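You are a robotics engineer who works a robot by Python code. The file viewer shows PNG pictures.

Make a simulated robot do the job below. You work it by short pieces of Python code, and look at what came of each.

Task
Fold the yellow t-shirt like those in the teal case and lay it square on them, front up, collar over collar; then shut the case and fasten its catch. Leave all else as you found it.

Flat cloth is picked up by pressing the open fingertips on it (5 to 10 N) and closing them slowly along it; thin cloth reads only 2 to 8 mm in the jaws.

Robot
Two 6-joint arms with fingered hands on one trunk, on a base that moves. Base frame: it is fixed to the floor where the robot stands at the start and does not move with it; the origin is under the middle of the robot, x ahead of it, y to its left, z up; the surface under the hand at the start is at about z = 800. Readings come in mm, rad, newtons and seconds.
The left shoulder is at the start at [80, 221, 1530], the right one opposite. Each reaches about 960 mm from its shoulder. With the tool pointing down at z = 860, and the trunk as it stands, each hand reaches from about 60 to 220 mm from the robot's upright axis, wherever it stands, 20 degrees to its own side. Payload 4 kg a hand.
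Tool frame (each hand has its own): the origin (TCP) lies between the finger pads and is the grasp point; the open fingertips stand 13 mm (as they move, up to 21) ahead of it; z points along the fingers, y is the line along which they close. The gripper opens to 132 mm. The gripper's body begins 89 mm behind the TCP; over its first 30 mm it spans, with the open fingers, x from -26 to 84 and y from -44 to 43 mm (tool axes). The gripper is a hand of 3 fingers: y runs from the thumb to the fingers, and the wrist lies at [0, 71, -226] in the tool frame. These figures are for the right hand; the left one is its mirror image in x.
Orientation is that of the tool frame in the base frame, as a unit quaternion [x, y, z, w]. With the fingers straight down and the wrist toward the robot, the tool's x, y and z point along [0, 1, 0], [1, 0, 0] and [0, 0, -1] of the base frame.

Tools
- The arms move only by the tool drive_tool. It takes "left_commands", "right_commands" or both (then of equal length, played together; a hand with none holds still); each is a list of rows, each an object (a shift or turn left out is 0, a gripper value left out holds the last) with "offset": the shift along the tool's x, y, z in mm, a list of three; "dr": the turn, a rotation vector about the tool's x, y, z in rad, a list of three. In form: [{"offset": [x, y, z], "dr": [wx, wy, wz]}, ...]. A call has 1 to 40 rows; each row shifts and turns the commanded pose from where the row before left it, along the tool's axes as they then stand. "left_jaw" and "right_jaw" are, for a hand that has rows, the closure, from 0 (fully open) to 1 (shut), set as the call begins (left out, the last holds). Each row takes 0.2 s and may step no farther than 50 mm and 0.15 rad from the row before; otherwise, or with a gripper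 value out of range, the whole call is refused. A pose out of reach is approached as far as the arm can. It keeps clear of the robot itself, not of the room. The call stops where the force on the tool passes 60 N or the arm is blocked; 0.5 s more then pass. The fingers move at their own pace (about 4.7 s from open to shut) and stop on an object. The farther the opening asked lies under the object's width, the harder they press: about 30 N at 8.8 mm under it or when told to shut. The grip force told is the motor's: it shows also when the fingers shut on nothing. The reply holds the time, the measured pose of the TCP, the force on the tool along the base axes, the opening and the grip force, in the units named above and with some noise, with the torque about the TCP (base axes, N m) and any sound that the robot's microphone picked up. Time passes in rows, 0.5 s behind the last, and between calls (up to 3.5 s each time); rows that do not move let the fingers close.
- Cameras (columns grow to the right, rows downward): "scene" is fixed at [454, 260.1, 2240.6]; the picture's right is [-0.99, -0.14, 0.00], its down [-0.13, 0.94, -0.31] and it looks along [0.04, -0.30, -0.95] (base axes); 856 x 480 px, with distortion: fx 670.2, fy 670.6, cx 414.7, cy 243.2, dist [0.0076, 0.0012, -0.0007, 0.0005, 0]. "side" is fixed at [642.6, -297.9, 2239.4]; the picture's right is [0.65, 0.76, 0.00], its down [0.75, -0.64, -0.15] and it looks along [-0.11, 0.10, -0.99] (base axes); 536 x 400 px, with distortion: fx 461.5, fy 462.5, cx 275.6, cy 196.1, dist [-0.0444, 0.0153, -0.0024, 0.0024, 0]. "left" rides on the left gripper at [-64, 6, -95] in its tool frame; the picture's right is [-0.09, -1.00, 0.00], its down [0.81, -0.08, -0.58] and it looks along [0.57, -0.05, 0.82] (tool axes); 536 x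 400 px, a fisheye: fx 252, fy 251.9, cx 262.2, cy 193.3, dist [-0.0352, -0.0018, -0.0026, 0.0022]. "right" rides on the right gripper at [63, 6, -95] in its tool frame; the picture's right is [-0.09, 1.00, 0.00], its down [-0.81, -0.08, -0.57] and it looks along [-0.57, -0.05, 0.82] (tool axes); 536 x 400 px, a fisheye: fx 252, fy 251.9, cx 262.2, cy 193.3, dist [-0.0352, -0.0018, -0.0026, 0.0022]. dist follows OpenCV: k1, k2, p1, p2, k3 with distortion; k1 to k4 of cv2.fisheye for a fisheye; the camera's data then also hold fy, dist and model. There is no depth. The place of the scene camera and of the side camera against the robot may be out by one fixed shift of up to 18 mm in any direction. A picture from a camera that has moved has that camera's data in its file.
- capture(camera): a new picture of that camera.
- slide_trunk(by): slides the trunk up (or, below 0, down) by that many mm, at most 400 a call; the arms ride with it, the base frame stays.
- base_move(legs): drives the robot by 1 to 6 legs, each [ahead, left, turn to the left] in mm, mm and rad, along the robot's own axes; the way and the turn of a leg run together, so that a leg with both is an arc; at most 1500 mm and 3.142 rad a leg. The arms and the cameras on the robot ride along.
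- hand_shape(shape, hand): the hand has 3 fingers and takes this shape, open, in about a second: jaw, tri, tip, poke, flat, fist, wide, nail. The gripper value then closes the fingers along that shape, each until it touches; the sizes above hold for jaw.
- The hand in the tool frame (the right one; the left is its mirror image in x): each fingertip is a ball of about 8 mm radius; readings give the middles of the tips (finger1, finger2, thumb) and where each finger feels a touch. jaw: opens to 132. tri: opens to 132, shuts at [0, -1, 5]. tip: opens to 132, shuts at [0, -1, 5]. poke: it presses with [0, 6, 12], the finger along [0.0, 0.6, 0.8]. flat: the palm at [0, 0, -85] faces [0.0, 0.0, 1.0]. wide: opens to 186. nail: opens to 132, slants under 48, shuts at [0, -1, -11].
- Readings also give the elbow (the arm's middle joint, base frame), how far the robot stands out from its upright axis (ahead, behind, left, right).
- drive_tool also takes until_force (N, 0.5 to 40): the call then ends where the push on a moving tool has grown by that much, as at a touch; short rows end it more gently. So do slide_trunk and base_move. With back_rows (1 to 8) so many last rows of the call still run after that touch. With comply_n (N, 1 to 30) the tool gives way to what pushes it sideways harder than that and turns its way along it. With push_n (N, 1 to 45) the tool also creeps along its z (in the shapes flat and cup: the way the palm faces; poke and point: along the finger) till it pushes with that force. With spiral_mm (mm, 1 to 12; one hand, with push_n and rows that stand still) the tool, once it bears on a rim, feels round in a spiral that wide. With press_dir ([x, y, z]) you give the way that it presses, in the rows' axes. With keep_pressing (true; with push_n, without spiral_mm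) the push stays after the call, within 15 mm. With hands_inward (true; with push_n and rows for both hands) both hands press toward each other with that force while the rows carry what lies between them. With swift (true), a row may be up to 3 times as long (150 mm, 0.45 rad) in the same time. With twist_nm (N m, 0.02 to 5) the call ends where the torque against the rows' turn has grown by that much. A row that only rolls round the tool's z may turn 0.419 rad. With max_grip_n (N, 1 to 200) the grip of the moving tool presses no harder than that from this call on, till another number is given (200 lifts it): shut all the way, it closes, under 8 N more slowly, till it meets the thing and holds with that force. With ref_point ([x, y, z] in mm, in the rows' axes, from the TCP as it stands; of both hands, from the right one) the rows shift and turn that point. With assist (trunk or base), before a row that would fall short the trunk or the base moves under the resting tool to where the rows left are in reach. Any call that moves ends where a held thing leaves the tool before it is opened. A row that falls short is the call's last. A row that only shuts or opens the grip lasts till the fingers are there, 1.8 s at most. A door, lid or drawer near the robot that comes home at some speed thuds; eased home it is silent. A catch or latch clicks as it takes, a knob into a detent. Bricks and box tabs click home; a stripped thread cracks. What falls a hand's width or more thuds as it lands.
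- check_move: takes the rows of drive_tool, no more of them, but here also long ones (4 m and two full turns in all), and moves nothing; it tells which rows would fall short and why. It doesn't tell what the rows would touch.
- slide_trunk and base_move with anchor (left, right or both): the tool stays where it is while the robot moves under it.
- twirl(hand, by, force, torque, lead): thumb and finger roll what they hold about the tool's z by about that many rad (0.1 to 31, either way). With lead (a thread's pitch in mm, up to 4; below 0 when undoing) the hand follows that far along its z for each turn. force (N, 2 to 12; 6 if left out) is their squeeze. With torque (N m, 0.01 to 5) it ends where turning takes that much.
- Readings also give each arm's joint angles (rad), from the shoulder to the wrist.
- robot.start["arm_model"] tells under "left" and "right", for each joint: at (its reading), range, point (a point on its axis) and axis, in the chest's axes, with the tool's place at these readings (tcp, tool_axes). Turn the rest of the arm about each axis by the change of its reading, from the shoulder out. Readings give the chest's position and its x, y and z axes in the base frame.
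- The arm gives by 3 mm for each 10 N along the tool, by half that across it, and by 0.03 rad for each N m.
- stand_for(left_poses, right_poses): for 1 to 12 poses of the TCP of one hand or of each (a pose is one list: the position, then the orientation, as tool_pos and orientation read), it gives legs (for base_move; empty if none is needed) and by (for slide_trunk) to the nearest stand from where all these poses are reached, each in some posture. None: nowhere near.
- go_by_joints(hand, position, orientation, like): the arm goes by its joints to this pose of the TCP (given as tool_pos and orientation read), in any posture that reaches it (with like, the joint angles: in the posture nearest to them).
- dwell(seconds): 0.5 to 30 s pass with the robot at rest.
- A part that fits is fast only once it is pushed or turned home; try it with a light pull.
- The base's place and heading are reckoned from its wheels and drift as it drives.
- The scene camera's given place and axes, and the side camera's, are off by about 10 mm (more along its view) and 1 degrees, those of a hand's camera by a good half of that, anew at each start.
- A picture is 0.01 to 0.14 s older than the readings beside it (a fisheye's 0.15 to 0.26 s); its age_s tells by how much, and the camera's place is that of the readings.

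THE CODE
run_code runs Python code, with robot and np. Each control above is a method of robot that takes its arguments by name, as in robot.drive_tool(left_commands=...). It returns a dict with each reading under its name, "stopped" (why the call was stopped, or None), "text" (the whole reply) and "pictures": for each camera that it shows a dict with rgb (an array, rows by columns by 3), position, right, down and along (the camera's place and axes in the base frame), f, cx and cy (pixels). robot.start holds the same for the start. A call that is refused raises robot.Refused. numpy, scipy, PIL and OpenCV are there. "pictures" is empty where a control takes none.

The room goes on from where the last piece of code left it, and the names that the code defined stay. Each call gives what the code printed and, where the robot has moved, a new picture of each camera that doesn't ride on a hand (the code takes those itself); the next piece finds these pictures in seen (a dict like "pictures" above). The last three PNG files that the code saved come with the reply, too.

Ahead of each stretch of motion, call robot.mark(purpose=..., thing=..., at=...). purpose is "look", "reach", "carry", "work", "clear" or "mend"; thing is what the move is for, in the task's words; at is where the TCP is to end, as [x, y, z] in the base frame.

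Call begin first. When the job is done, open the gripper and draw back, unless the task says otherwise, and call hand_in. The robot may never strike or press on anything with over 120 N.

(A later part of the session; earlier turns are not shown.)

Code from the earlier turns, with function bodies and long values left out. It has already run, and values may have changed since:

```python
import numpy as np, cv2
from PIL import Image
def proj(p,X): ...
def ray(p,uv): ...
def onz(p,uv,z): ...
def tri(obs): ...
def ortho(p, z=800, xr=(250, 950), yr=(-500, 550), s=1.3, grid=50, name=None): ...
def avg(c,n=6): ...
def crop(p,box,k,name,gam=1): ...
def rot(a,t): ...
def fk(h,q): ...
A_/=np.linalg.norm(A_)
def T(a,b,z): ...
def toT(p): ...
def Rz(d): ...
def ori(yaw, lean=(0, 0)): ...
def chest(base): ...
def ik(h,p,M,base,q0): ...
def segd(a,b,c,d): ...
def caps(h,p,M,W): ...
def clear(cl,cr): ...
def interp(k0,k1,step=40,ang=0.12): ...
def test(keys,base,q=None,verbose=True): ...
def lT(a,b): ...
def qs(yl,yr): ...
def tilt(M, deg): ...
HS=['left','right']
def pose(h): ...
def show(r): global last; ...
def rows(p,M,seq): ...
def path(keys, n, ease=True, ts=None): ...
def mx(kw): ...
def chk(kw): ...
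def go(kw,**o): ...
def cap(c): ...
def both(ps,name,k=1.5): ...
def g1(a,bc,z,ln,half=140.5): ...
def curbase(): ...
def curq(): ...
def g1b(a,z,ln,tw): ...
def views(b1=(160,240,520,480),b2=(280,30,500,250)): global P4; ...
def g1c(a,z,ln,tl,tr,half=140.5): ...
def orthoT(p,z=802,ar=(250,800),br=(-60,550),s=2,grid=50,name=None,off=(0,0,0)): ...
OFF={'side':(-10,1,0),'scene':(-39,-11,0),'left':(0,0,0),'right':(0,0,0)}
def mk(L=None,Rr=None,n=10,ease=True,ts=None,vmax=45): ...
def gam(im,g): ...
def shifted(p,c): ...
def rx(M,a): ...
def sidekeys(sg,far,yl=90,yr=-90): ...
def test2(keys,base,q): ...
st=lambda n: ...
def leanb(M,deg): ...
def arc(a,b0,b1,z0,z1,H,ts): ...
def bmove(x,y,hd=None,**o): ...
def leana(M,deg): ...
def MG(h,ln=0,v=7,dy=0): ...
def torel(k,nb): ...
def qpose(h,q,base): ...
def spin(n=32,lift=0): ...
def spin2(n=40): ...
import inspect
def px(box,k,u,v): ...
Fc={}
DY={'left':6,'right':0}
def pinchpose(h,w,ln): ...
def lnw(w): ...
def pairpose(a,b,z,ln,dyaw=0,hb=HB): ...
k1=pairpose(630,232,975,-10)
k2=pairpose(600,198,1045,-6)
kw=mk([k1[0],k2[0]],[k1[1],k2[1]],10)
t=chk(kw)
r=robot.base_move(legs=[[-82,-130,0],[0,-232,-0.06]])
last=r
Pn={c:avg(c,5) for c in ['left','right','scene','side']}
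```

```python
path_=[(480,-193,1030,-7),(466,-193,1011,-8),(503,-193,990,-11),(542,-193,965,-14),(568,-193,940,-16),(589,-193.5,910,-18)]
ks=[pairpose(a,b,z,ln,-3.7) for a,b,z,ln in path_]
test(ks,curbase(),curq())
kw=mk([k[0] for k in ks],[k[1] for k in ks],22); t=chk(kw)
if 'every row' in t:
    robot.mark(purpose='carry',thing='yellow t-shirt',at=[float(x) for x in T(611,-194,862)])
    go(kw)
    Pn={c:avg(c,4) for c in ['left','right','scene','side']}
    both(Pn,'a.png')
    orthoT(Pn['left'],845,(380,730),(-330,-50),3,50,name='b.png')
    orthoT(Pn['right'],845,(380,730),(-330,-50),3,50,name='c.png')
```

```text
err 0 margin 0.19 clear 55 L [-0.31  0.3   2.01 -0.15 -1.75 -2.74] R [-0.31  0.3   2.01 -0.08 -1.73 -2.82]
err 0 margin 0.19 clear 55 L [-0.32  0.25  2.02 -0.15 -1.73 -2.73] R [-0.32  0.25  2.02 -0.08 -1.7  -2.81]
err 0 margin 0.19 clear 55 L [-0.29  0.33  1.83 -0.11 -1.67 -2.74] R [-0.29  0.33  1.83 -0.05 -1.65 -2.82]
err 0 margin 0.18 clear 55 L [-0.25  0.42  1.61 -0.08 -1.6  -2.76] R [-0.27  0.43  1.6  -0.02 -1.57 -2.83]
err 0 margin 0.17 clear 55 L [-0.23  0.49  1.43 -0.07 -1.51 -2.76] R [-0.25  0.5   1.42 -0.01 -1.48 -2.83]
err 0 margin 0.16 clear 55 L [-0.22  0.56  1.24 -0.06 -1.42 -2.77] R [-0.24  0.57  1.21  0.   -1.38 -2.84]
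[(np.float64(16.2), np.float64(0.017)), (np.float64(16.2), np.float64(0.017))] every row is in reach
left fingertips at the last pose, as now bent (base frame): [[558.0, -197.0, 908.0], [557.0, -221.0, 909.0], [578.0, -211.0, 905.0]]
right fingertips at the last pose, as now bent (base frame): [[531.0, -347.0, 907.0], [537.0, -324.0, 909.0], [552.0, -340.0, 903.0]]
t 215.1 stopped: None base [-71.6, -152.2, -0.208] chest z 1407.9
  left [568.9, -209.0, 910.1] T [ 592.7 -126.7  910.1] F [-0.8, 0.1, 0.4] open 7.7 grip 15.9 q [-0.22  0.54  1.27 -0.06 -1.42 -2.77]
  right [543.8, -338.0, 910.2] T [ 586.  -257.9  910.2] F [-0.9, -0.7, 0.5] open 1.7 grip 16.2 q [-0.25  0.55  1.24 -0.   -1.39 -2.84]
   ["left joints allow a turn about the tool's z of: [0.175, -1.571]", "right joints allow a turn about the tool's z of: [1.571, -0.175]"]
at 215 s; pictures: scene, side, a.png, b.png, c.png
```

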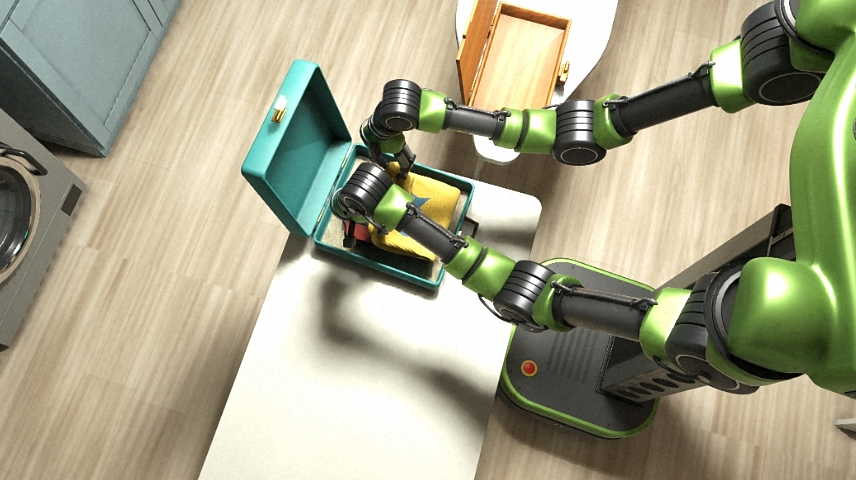

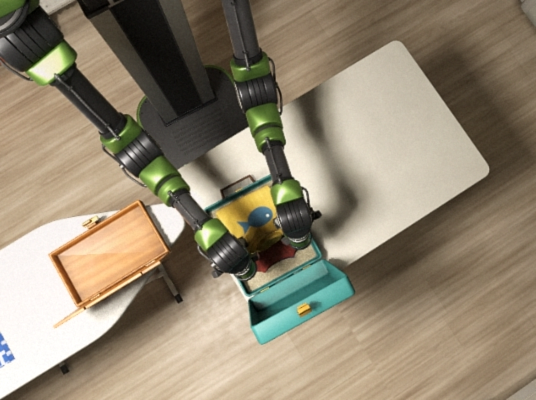

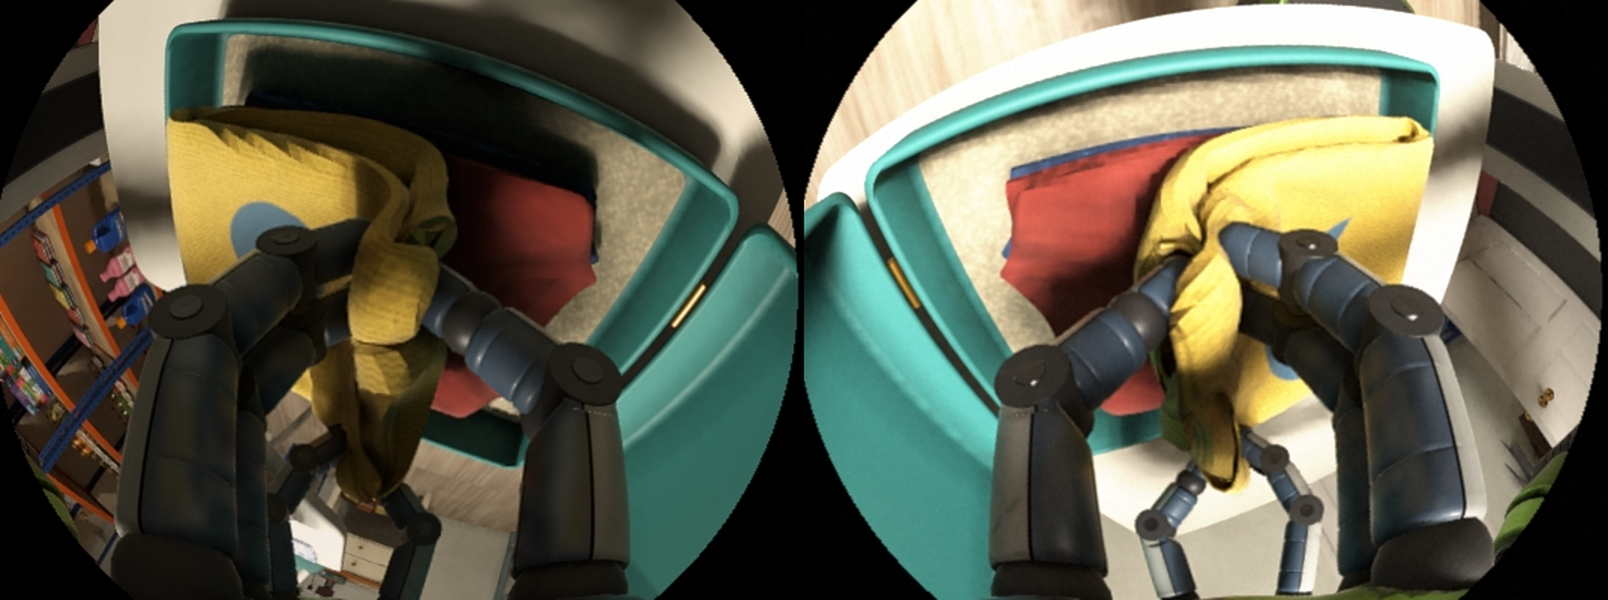

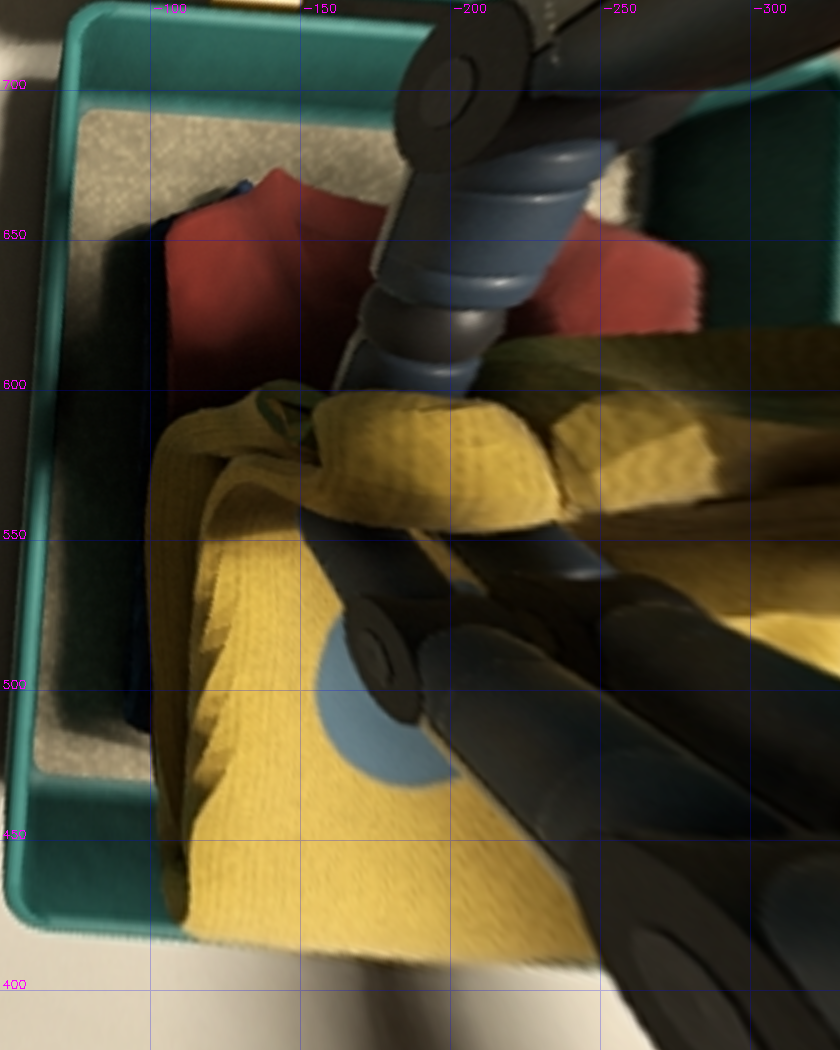

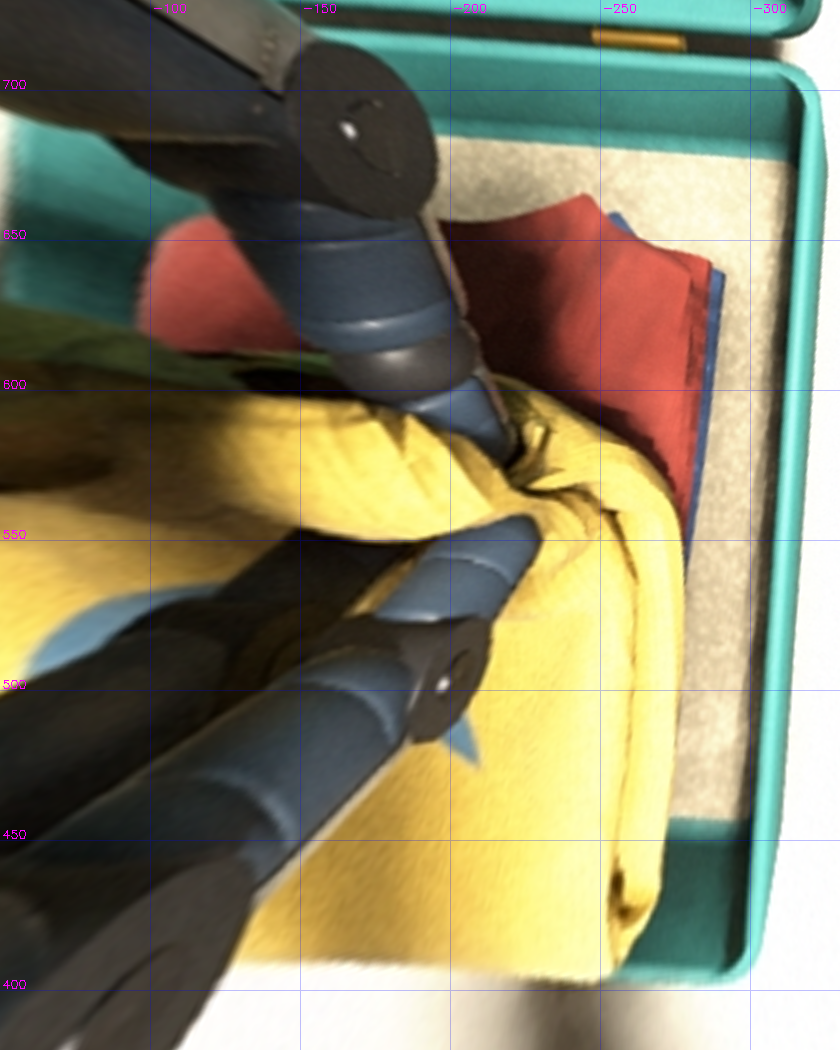

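```python
Pn['side']=avg('side',8); Pn['scene']=avg('scene',6)
orthoT(Pn['side'],858,(380,730),(-330,-50),3,50,name='b.png',off=OFF['side'])
orthoT(Pn['scene'],858,(380,730),(-330,-50),3,50,name='c.png',off=OFF['scene'])
```

```text
at 215 s; pictures: b.png, c.png
```

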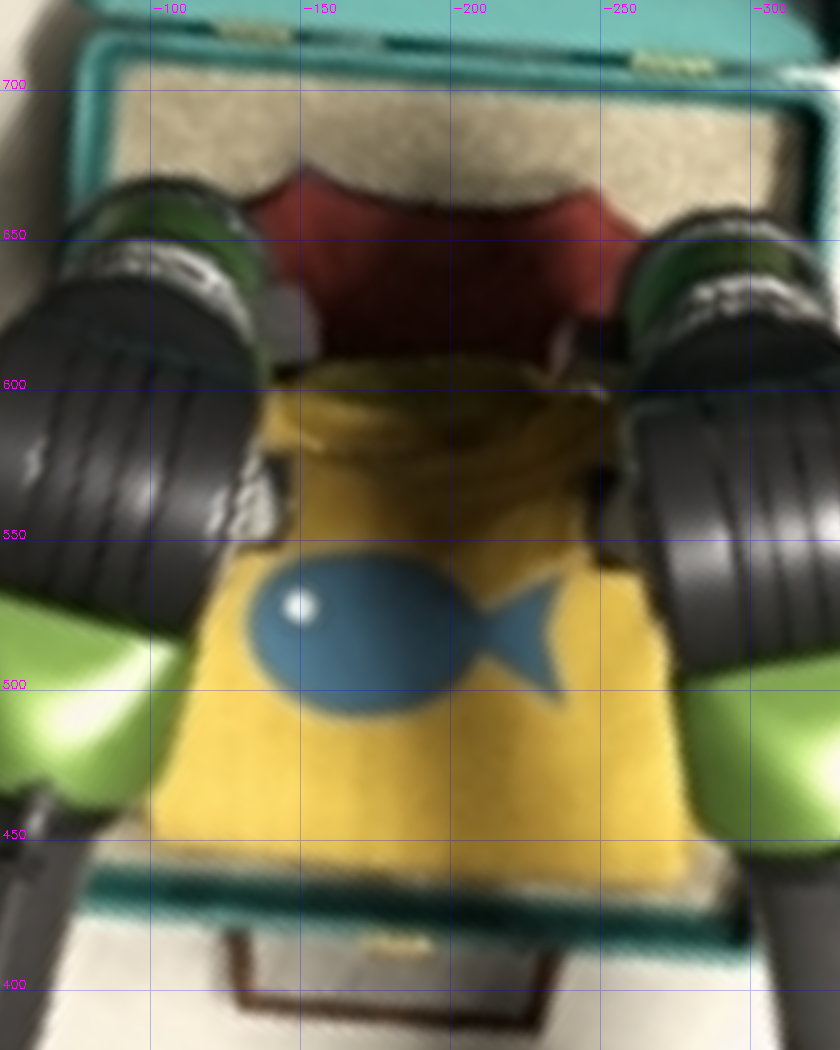

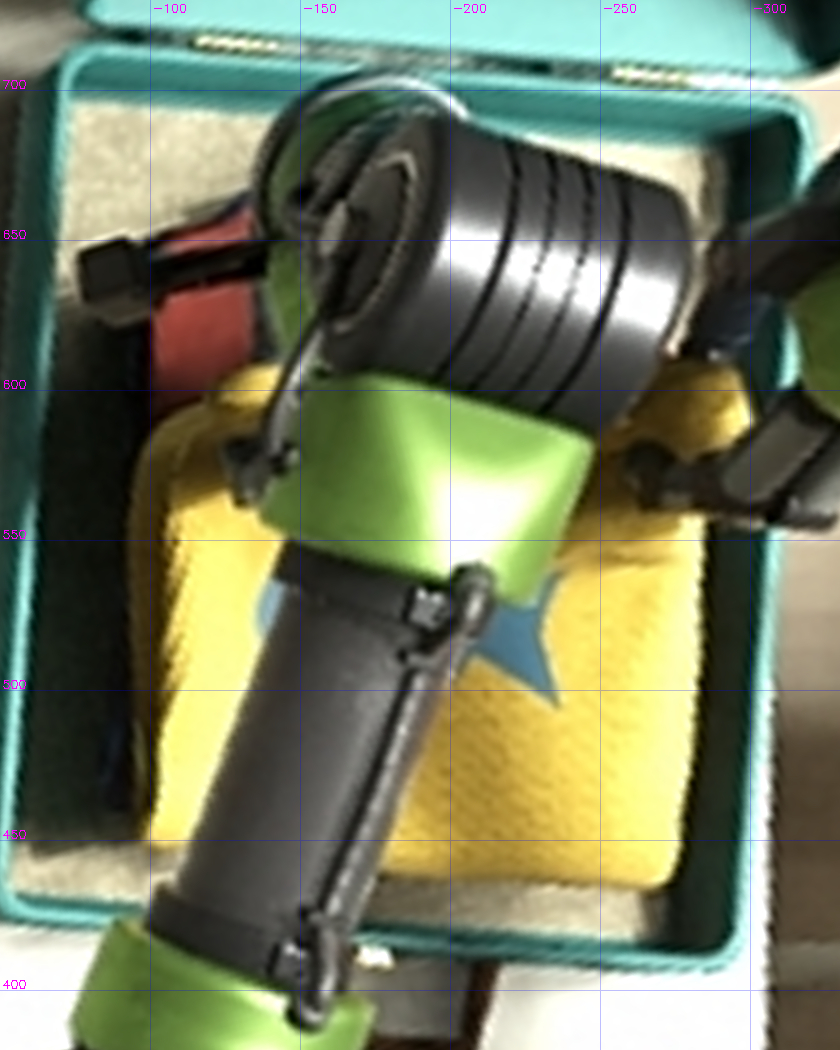

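```python
path_=[(603,-193.5,895,-20),(612,-194,880,-22),(613,-194,868,-22)]
ks=[pairpose(a,b,z,ln,-3.4) for a,b,z,ln in path_]
test(ks,curbase(),curq())
kw=mk([k[0] for k in ks],[k[1] for k in ks],8); t=chk(kw)
if 'every row' in t:
    go(kw)
    Pn={c:avg(c,4) for c in ['left','right','scene','side']}
    both(Pn,'a.png')
    orthoT(Pn['side'],858,(380,730),(-330,-50),3,50,name='b.png',off=OFF['side'])
    orthoT(Pn['scene'],858,(380,730),(-330,-50),3,50,name='c.png',off=OFF['scene'])
```

```text
err 0 margin 0.15 clear 55 L [-0.21  0.62  1.08 -0.05 -1.36 -2.77] R [-0.23  0.64  1.05  0.01 -1.32 -2.85]
err 0 margin 0.14 clear 55 L [-0.2   0.69  0.92 -0.04 -1.3  -2.77] R [-0.23  0.71  0.88  0.02 -1.26 -2.86]
err 0 margin 0.14 clear 55 L [-0.2   0.69  0.87 -0.04 -1.26 -2.77] R [-0.23  0.72  0.83  0.02 -1.22 -2.86]
[(np.float64(8.2), np.float64(0.016)), (np.float64(8.3), np.float64(0.016))] every row is in reach
left fingertips at the last pose, as now bent (base frame): [[579.0, -202.0, 867.0], [580.0, -226.0, 867.0], [600.0, -215.0, 862.0]]
right fingertips at the last pose, as now bent (base frame): [[554.0, -352.0, 866.0], [559.0, -329.0, 867.0], [574.0, -345.0, 861.0]]
t 217.2 stopped: None base [-71.6, -152.2, -0.208] chest z 1408.0
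  left [592.7, -214.0, 869.3] T [ 617.  -128.3  869.3] F [0.5, -0.6, 4.6] open 7.7 grip 15.9 q [-0.2   0.67  0.92 -0.04 -1.27 -2.77]
  right [567.0, -343.1, 869.8] T [ 609.7 -259.7  869.8] F [-0.1, 0.1, 3.2] open 1.8 grip 15.7 q [-0.23  0.69  0.88  0.02 -1.24 -2.86]
   ["left joints allow a turn about the tool's z of: [0.175, -0.873]", "right joints allow a turn about the tool's z of: [0.873, 0.0]"]
at 217 s; pictures: scene, side, a.png, b.png, c.png
```

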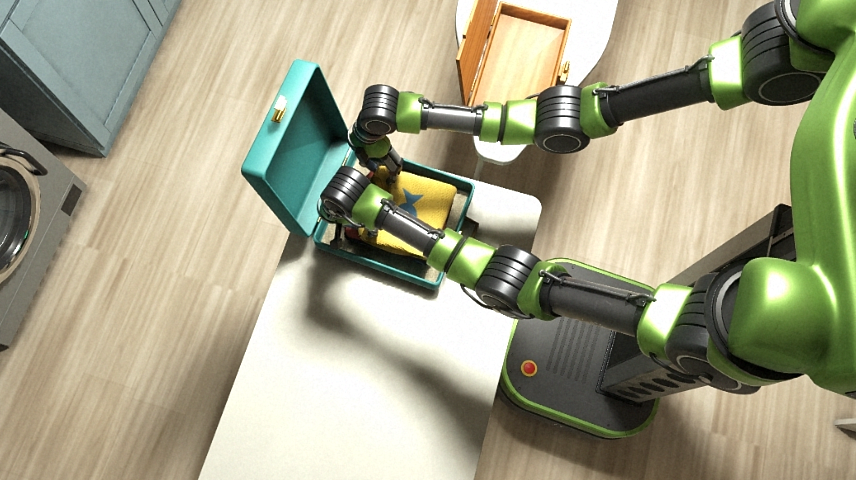

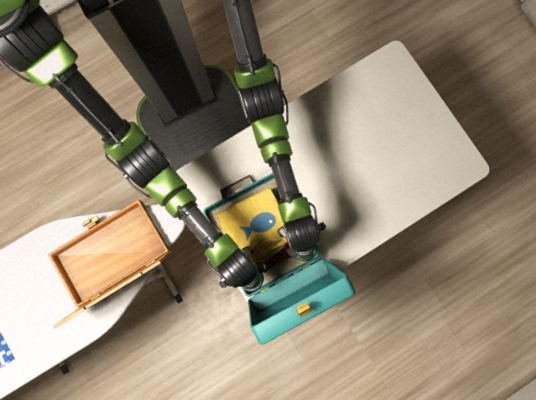

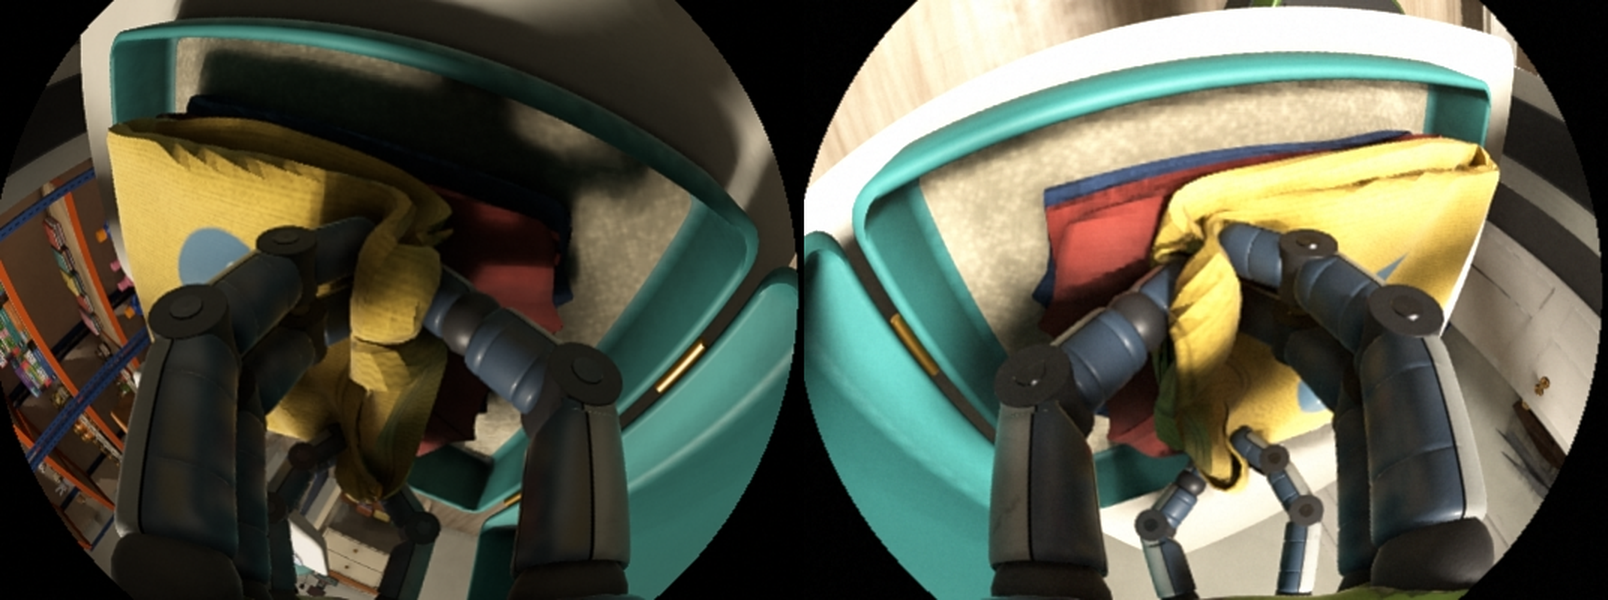

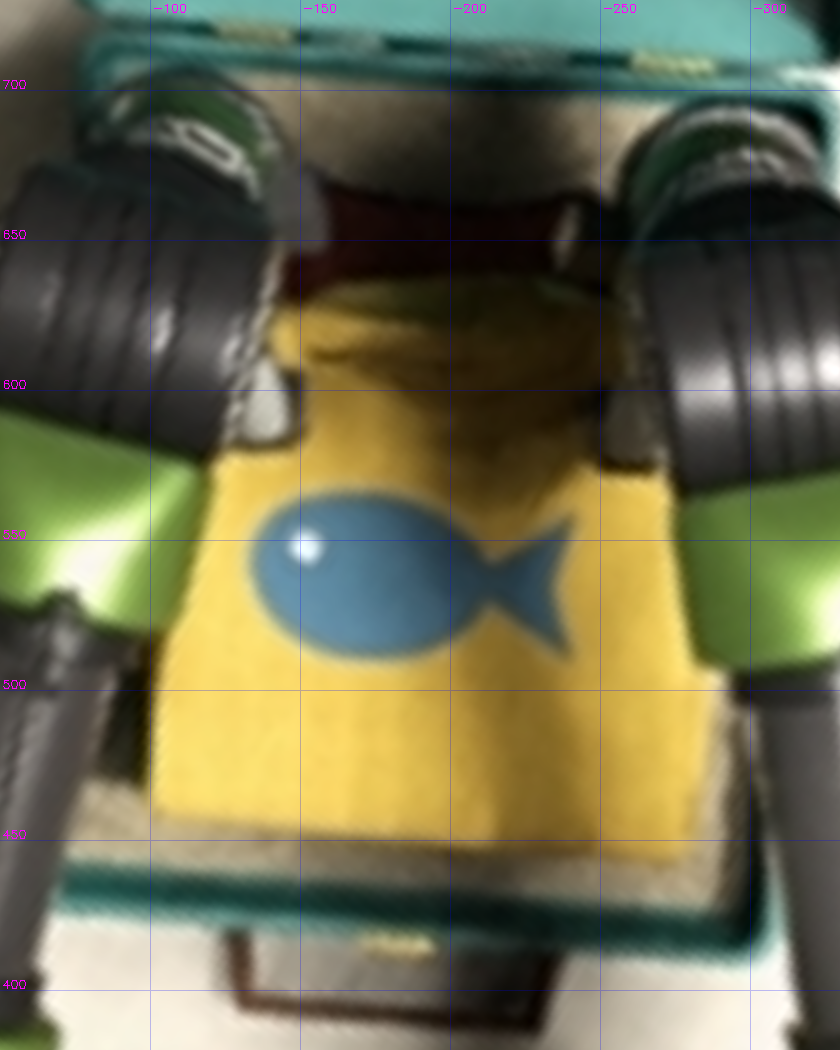

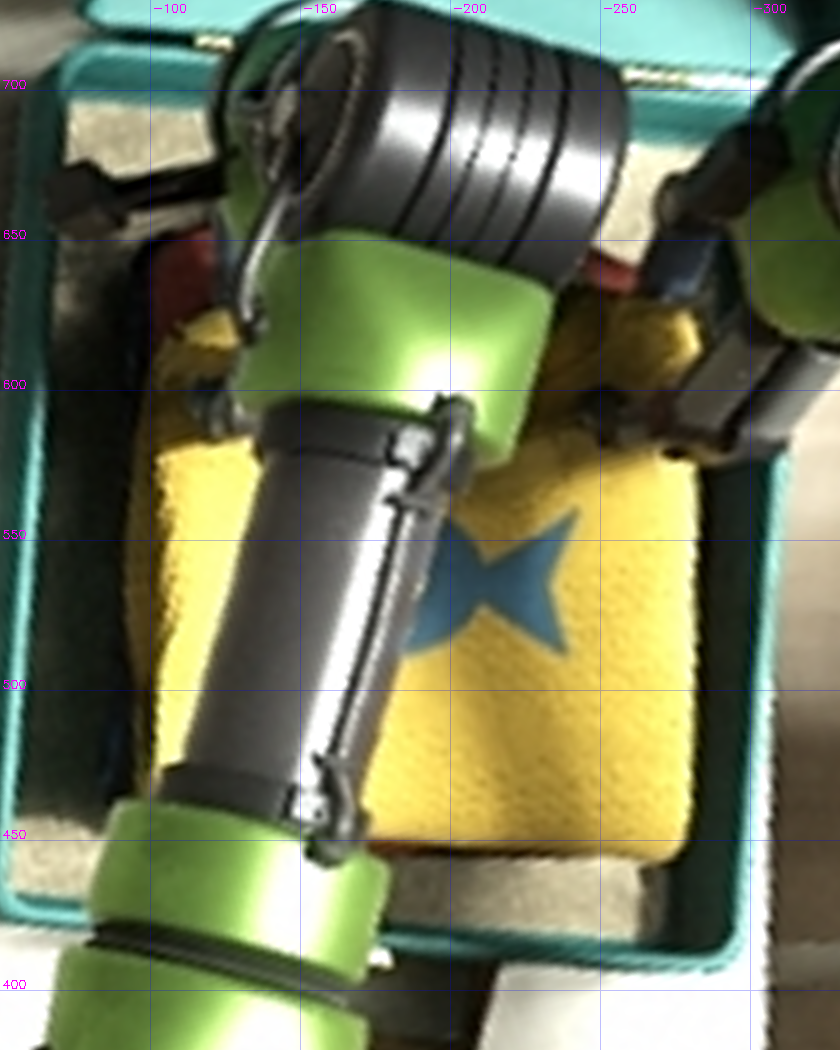

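```python
for h in HS:
    p,M=pose(h); w=last[h+'_opening']; Fc[h]=p+M@np.array([0,w/2+8,5.7]); print(h,np.round(toT(Fc[h]),1))
def fpose(h,F,w,ln,dyaw=-3.4,v=7):
    M=Rz(dyaw)@MG(h,ln,v=v,dy=DY[h]); return (F-M@np.array([0,w/2+8,5.7]),M)
kw={}
for h in HS:
    ks=[]; w0=last[h+'_opening']
    for i in range(1,12):
        w=min(56,w0+5.6*i); u=i/11
        ks.append(fpose(h,Fc[h]+np.array([0,0,4*min(1,i/3)])+A_*6*u,w,-22+19*min(1,i/8)))
    kw[h+'_commands']=rows(*pose(h),ks)
t=chk(kw)
if 'every row' in t:
    robot.mark(purpose='clear',thing='yellow t-shirt',at=[float(x) for x in T(645,-196,876)])
    go(kw,left_jaw=0.575,right_jaw=0.575)
    Pn={c:avg(c,6) for c in ['left','right','scene','side']}
    both(Pn,'a.png')
    crop(Pn['left'],(130,80,370,330),4,'b.png',0.6)
    crop(Pn['right'],(160,80,400,330),4,'c.png',0.8)
```

```text
left [ 603.9 -129.4  868.6]
right [ 599.4 -258.4  867.9]
[(np.float64(3.5), np.float64(0.041)), (np.float64(3.4), np.float64(0.041))] every row is in reach
left fingertips at the last pose, as now bent (base frame): [[610.0, -205.0, 869.0], [609.0, -229.0, 871.0], [631.0, -219.0, 872.0]]
right fingertips at the last pose, as now bent (base frame): [[586.0, -359.0, 868.0], [591.0, -335.0, 870.0], [607.0, -351.0, 869.0]]
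t 220.2 stopped: None base [-71.6, -152.2, -0.208] chest z 1407.9
  left [620.8, -216.8, 874.5] T [ 645.2 -127.1  874.5] F [-0.3, -0.1, 0.0] open 56.7 grip 0.0 q [-0.22  0.5   1.2  -0.13 -1.08 -2.74]
  right [597.6, -349.2, 873.4] T [ 640.9 -261.4  873.4] F [-1.2, 0.0, 0.7] open 56.0 grip 0.1 q [-0.25  0.53  1.15 -0.06 -1.03 -2.84]
   ["left joints allow a turn about the tool's z of: [0.175, -1.571]", "right joints allow a turn about the tool's z of: [1.571, 0.0]"]
at 220 s; pictures: scene, side, a.png, b.png, c.png
```

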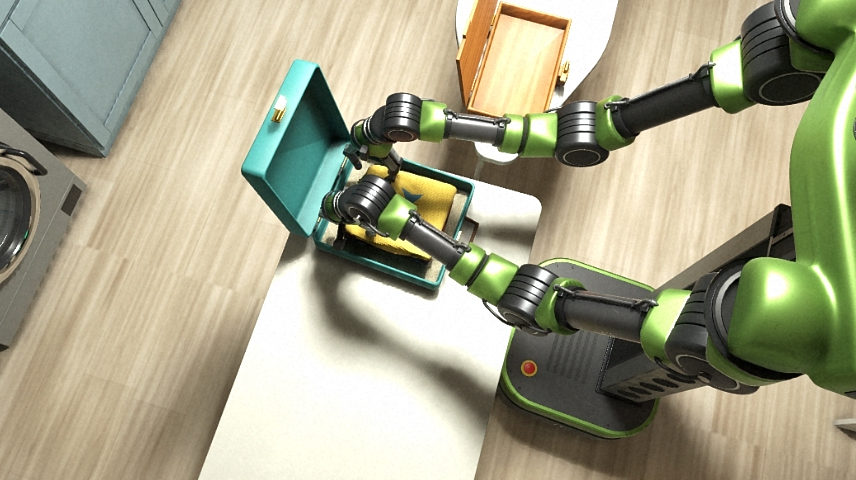

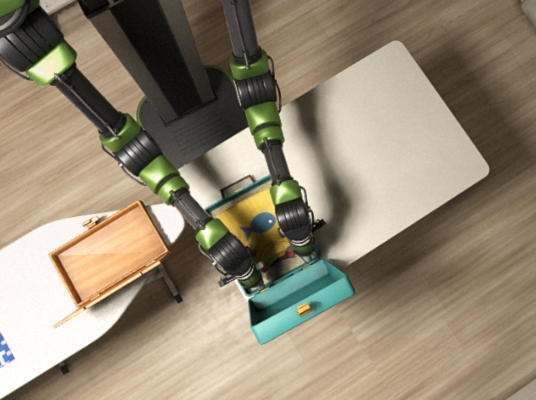

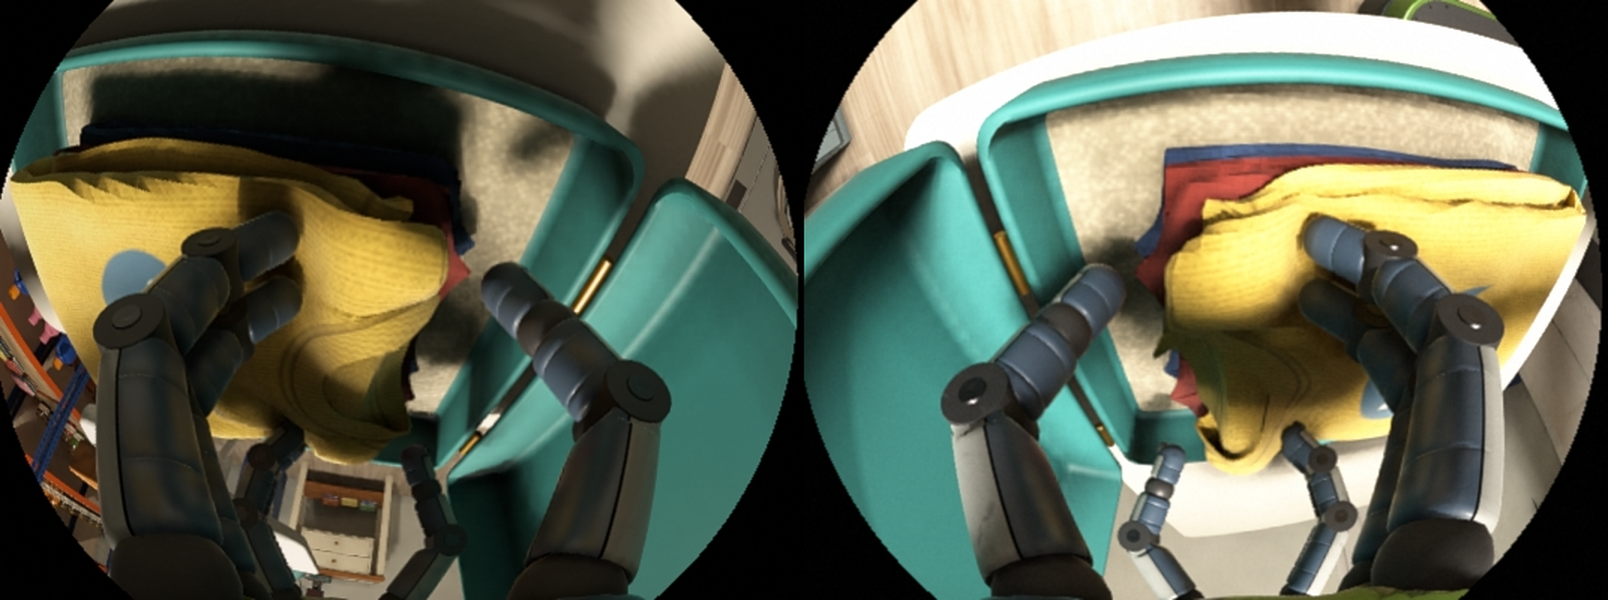

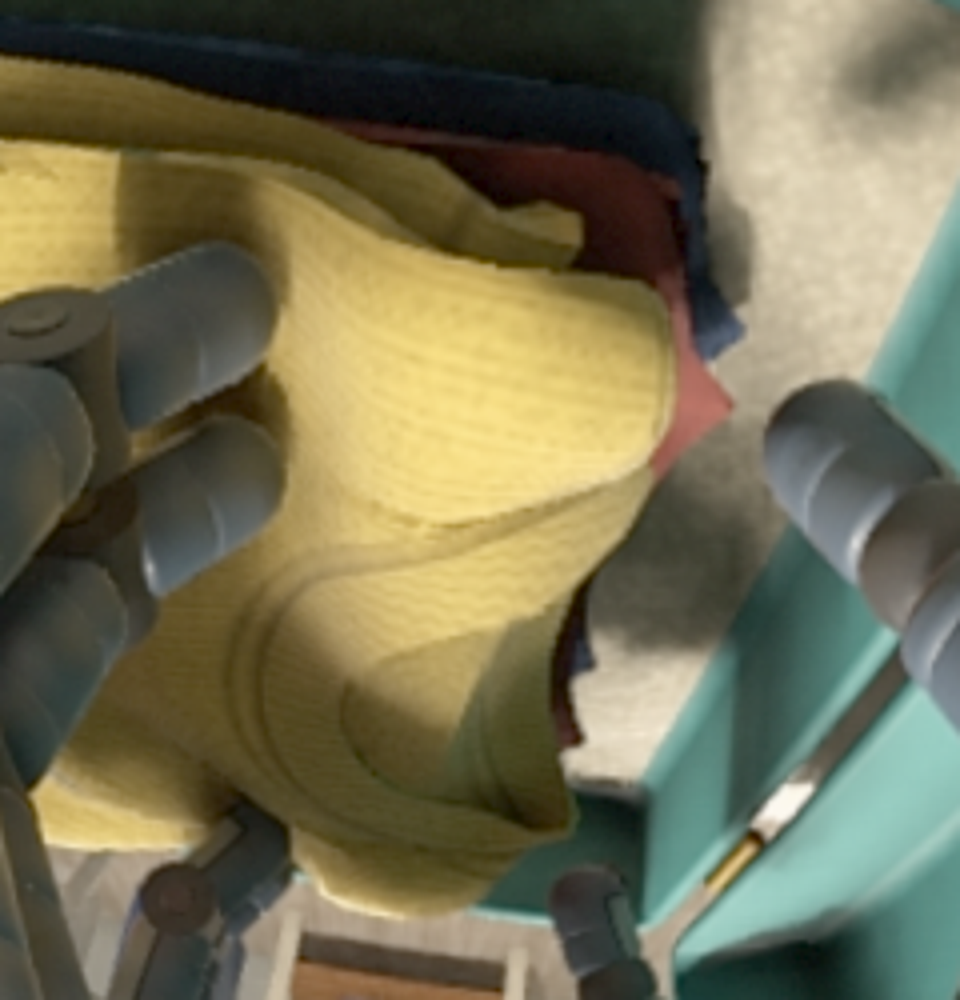

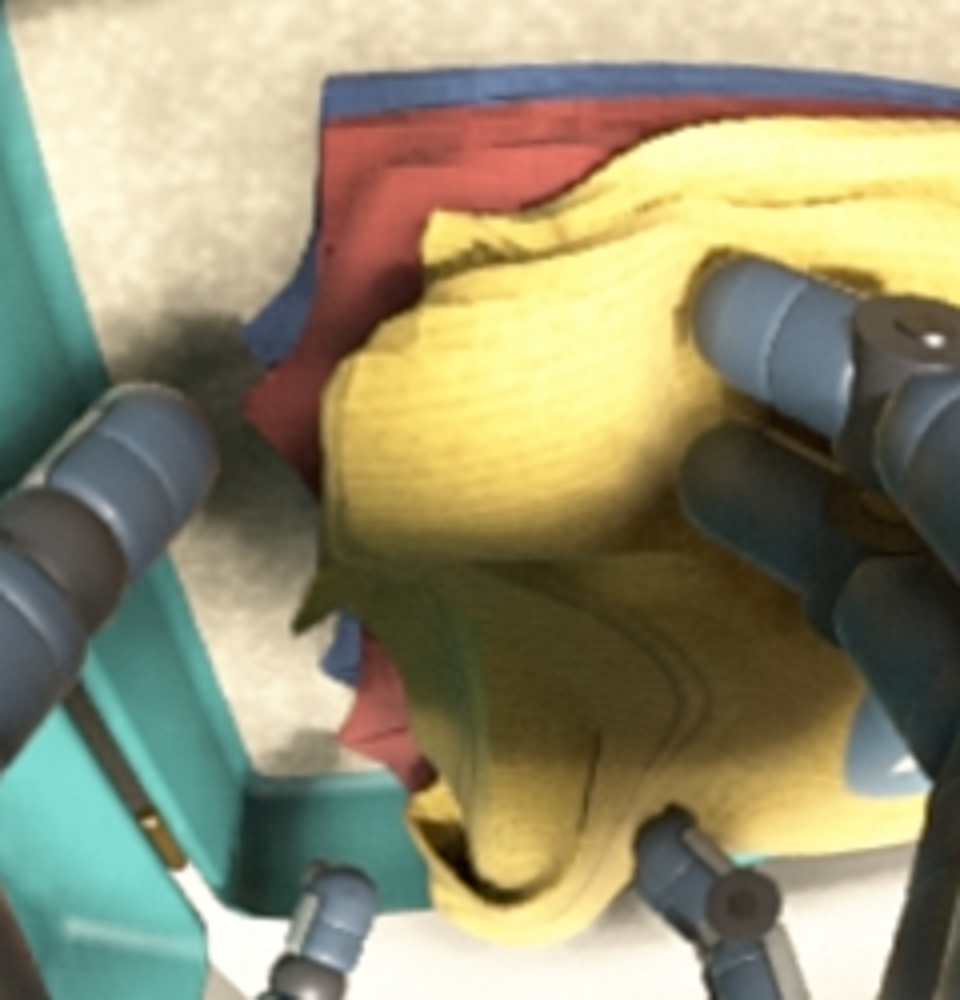

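```python
for h in HS:
    p,M=pose(h); w=last[h+'_opening']; Fc[h]=p+M@np.array([0,w/2+8,5.7]); print(h,np.round(toT(Fc[h]),1))
kL=[fpose('left',T(626,-126,874),56,5),fpose('left',T(641,-123,872),56,11)]
kR=[fpose('right',T(621,-262,873),56,5),fpose('right',T(634,-265,871),56,11)]
test([[kL[1],kR[1]]],curbase(),curq())
kw=mk(kL,kR,8); t=chk(kw)
if 'every row' in t:
    robot.mark(purpose='work',thing='yellow t-shirt',at=[float(x) for x in T(672,-196,878)])
    go(kw)
    go({'left_commands':st(5),'right_commands':st(5)},push_n=5)
    for h in HS:
        p,M=pose(h); w=last[h+'_opening']; Fc[h]=p+M@np.array([0,w/2+8,5.7]); print(h,np.round(toT(Fc[h]),1))
    Pn={c:avg(c,4) for c in ['left','right','scene','side']}
    both(Pn,'a.png')
    crop(Pn['left'],(130,80,370,330),4,'b.png',0.6)
    crop(Pn['right'],(160,80,400,330),4,'c.png',0.8)
```

```text
left [ 608.6 -129.5  871.4]
right [ 604.7 -258.5  869.8]
err 0 margin 0.18 clear 71 L [-0.21  0.44  1.27 -0.19 -0.84 -2.71] R [-0.25  0.46  1.23 -0.13 -0.8  -2.82]
[(np.float64(5.8), np.float64(0.046)), (np.float64(5.4), np.float64(0.045))] every row is in reach
left fingertips at the last pose, as now bent (base frame): [[619.0, -201.0, 870.0], [616.0, -225.0, 874.0], [689.0, -219.0, 887.0]]
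right fingertips at the last pose, as now bent (base frame): [[588.0, -364.0, 869.0], [593.0, -340.0, 873.0], [660.0, -366.0, 887.0]]
t 222.3 stopped: None base [-71.6, -152.2, -0.208] chest z 1407.9
  left [652.0, -215.1, 883.8] T [ 675.8 -121.   883.8] F [-0.7, 0.1, 0.5] open 56.7 grip 0.0 q [-0.21  0.43  1.29 -0.19 -0.85 -2.71]
  right [623.5, -359.4, 883.4] T [ 667.9 -267.9  883.4] F [-0.9, 0.7, 1.1] open 56.0 grip 0.1 q [-0.25  0.44  1.25 -0.13 -0.8  -2.82]
   ["left joints allow a turn about the tool's z of: [0.175, -2.269]", "right joints allow a turn about the tool's z of: [2.094, 0.0]"]
t 223.9 stopped: None base [-71.6, -152.2, -0.208] chest z 1407.8
  left [653.2, -215.9, 878.5] T [ 677.1 -121.6  878.5] F [-1.6, 0.7, 3.7] open 56.3 grip 0.0 q [-0.21  0.43  1.26 -0.2  -0.83 -2.71]
  right [624.4, -359.0, 879.5] T [ 668.8 -267.4  879.5] F [-0.6, 0.1, 1.7] open 55.6 grip 0.0 q [-0.25  0.45  1.23 -0.13 -0.79 -2.82]
   ['left_mean force: [-0.84, 0.21, 1.72]', 'right_mean force: [-0.56, 0.38, 1.33]', "left joints allow a turn about the tool's z of: [0.175, -2.094]", "right joints allow a turn about the tool's z of: [2.094, 0.0]"]
left [ 642.6 -124.1  866.6]
right [ 634.8 -264.8  867.1]
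at 224 s; pictures: scene, side, a.png, b.png, c.png
```

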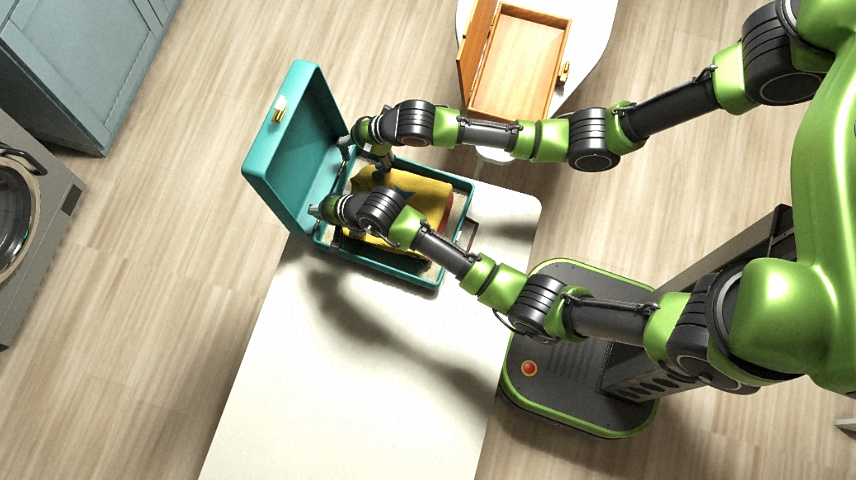

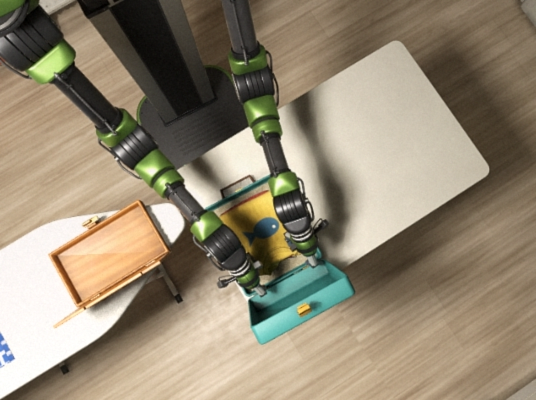

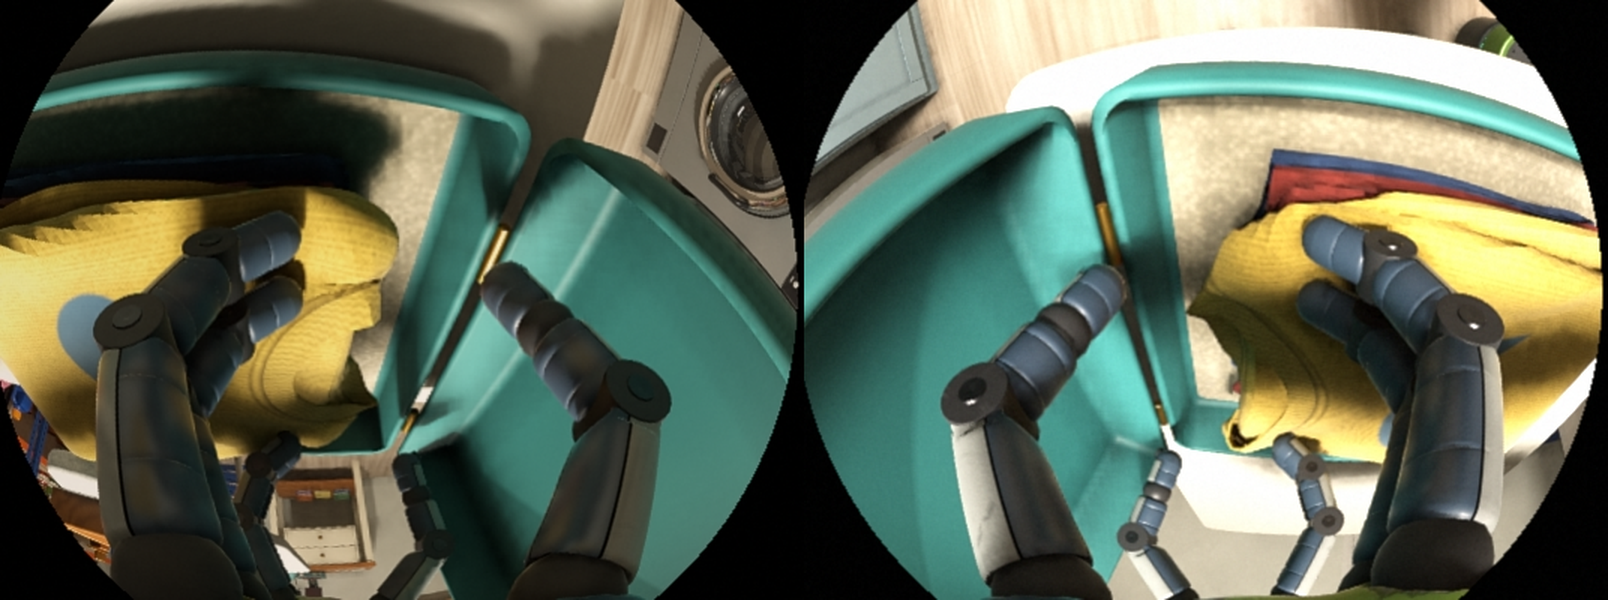

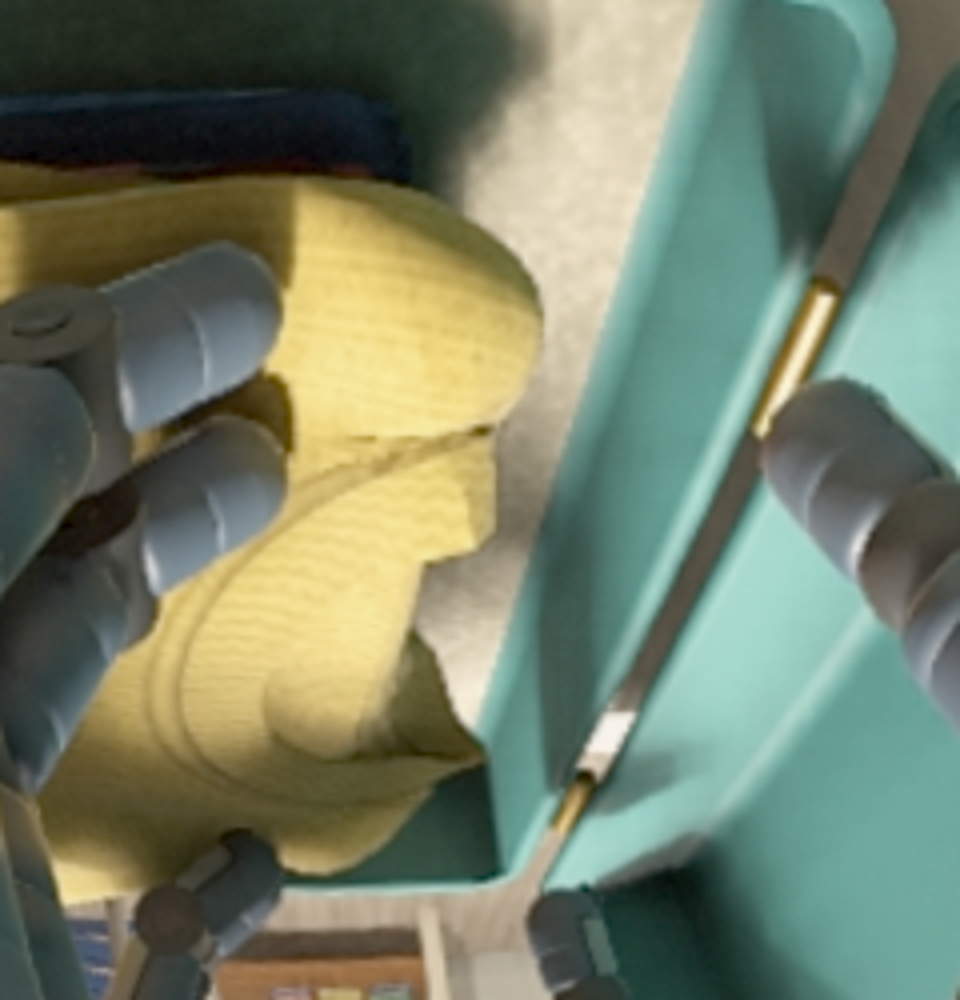

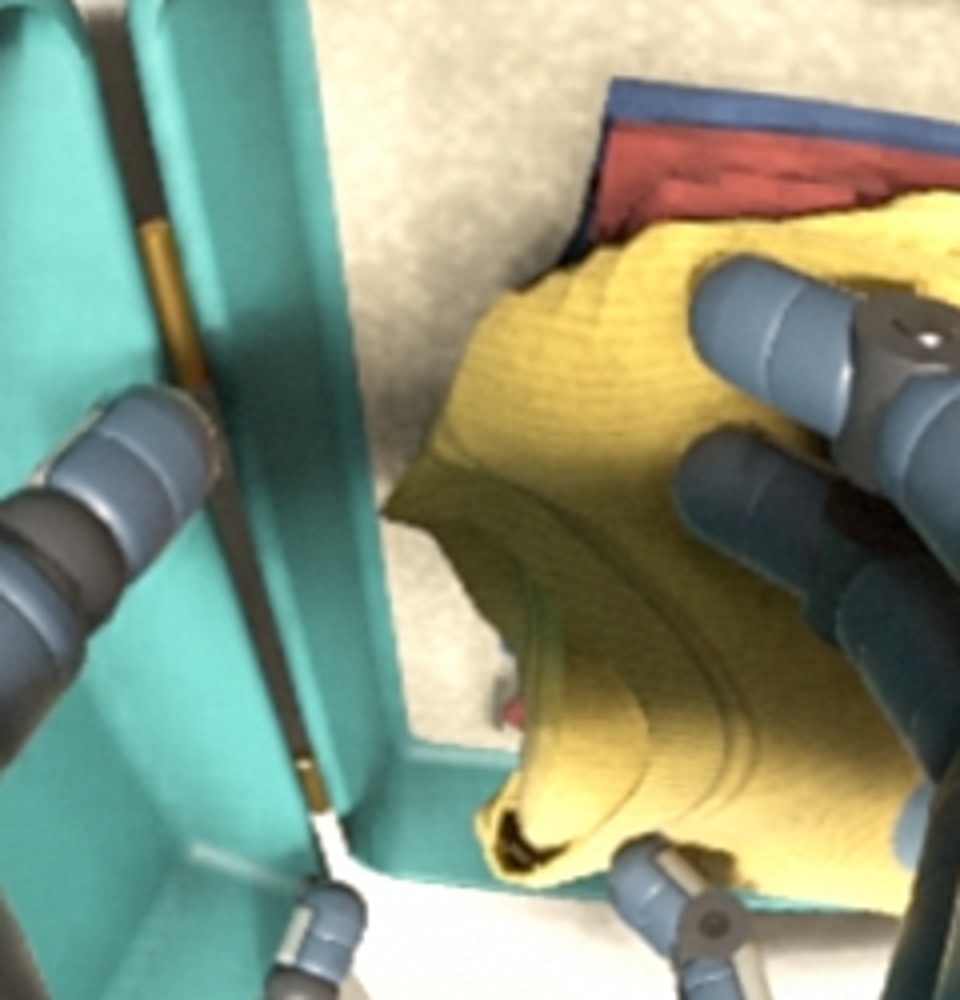

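```python
Pn['side']=avg('side',10); Pn['scene']=avg('scene',6)
orthoT(Pn['side'],858,(380,730),(-330,-50),3,50,name='a.png',off=OFF['side'])
orthoT(Pn['scene'],858,(380,730),(-330,-50),3,50,name='b.png',off=OFF['scene'])
i1=orthoT(Pn['left'],852,(430,730),(-230,-50),3,50)
i2=orthoT(Pn['right'],852,(430,730),(-330,-150),3,50)
Image.fromarray(np.hstack([i1,i2])).save('c.png')
```

```text
at 224 s; pictures: a.png, b.png, c.png
```

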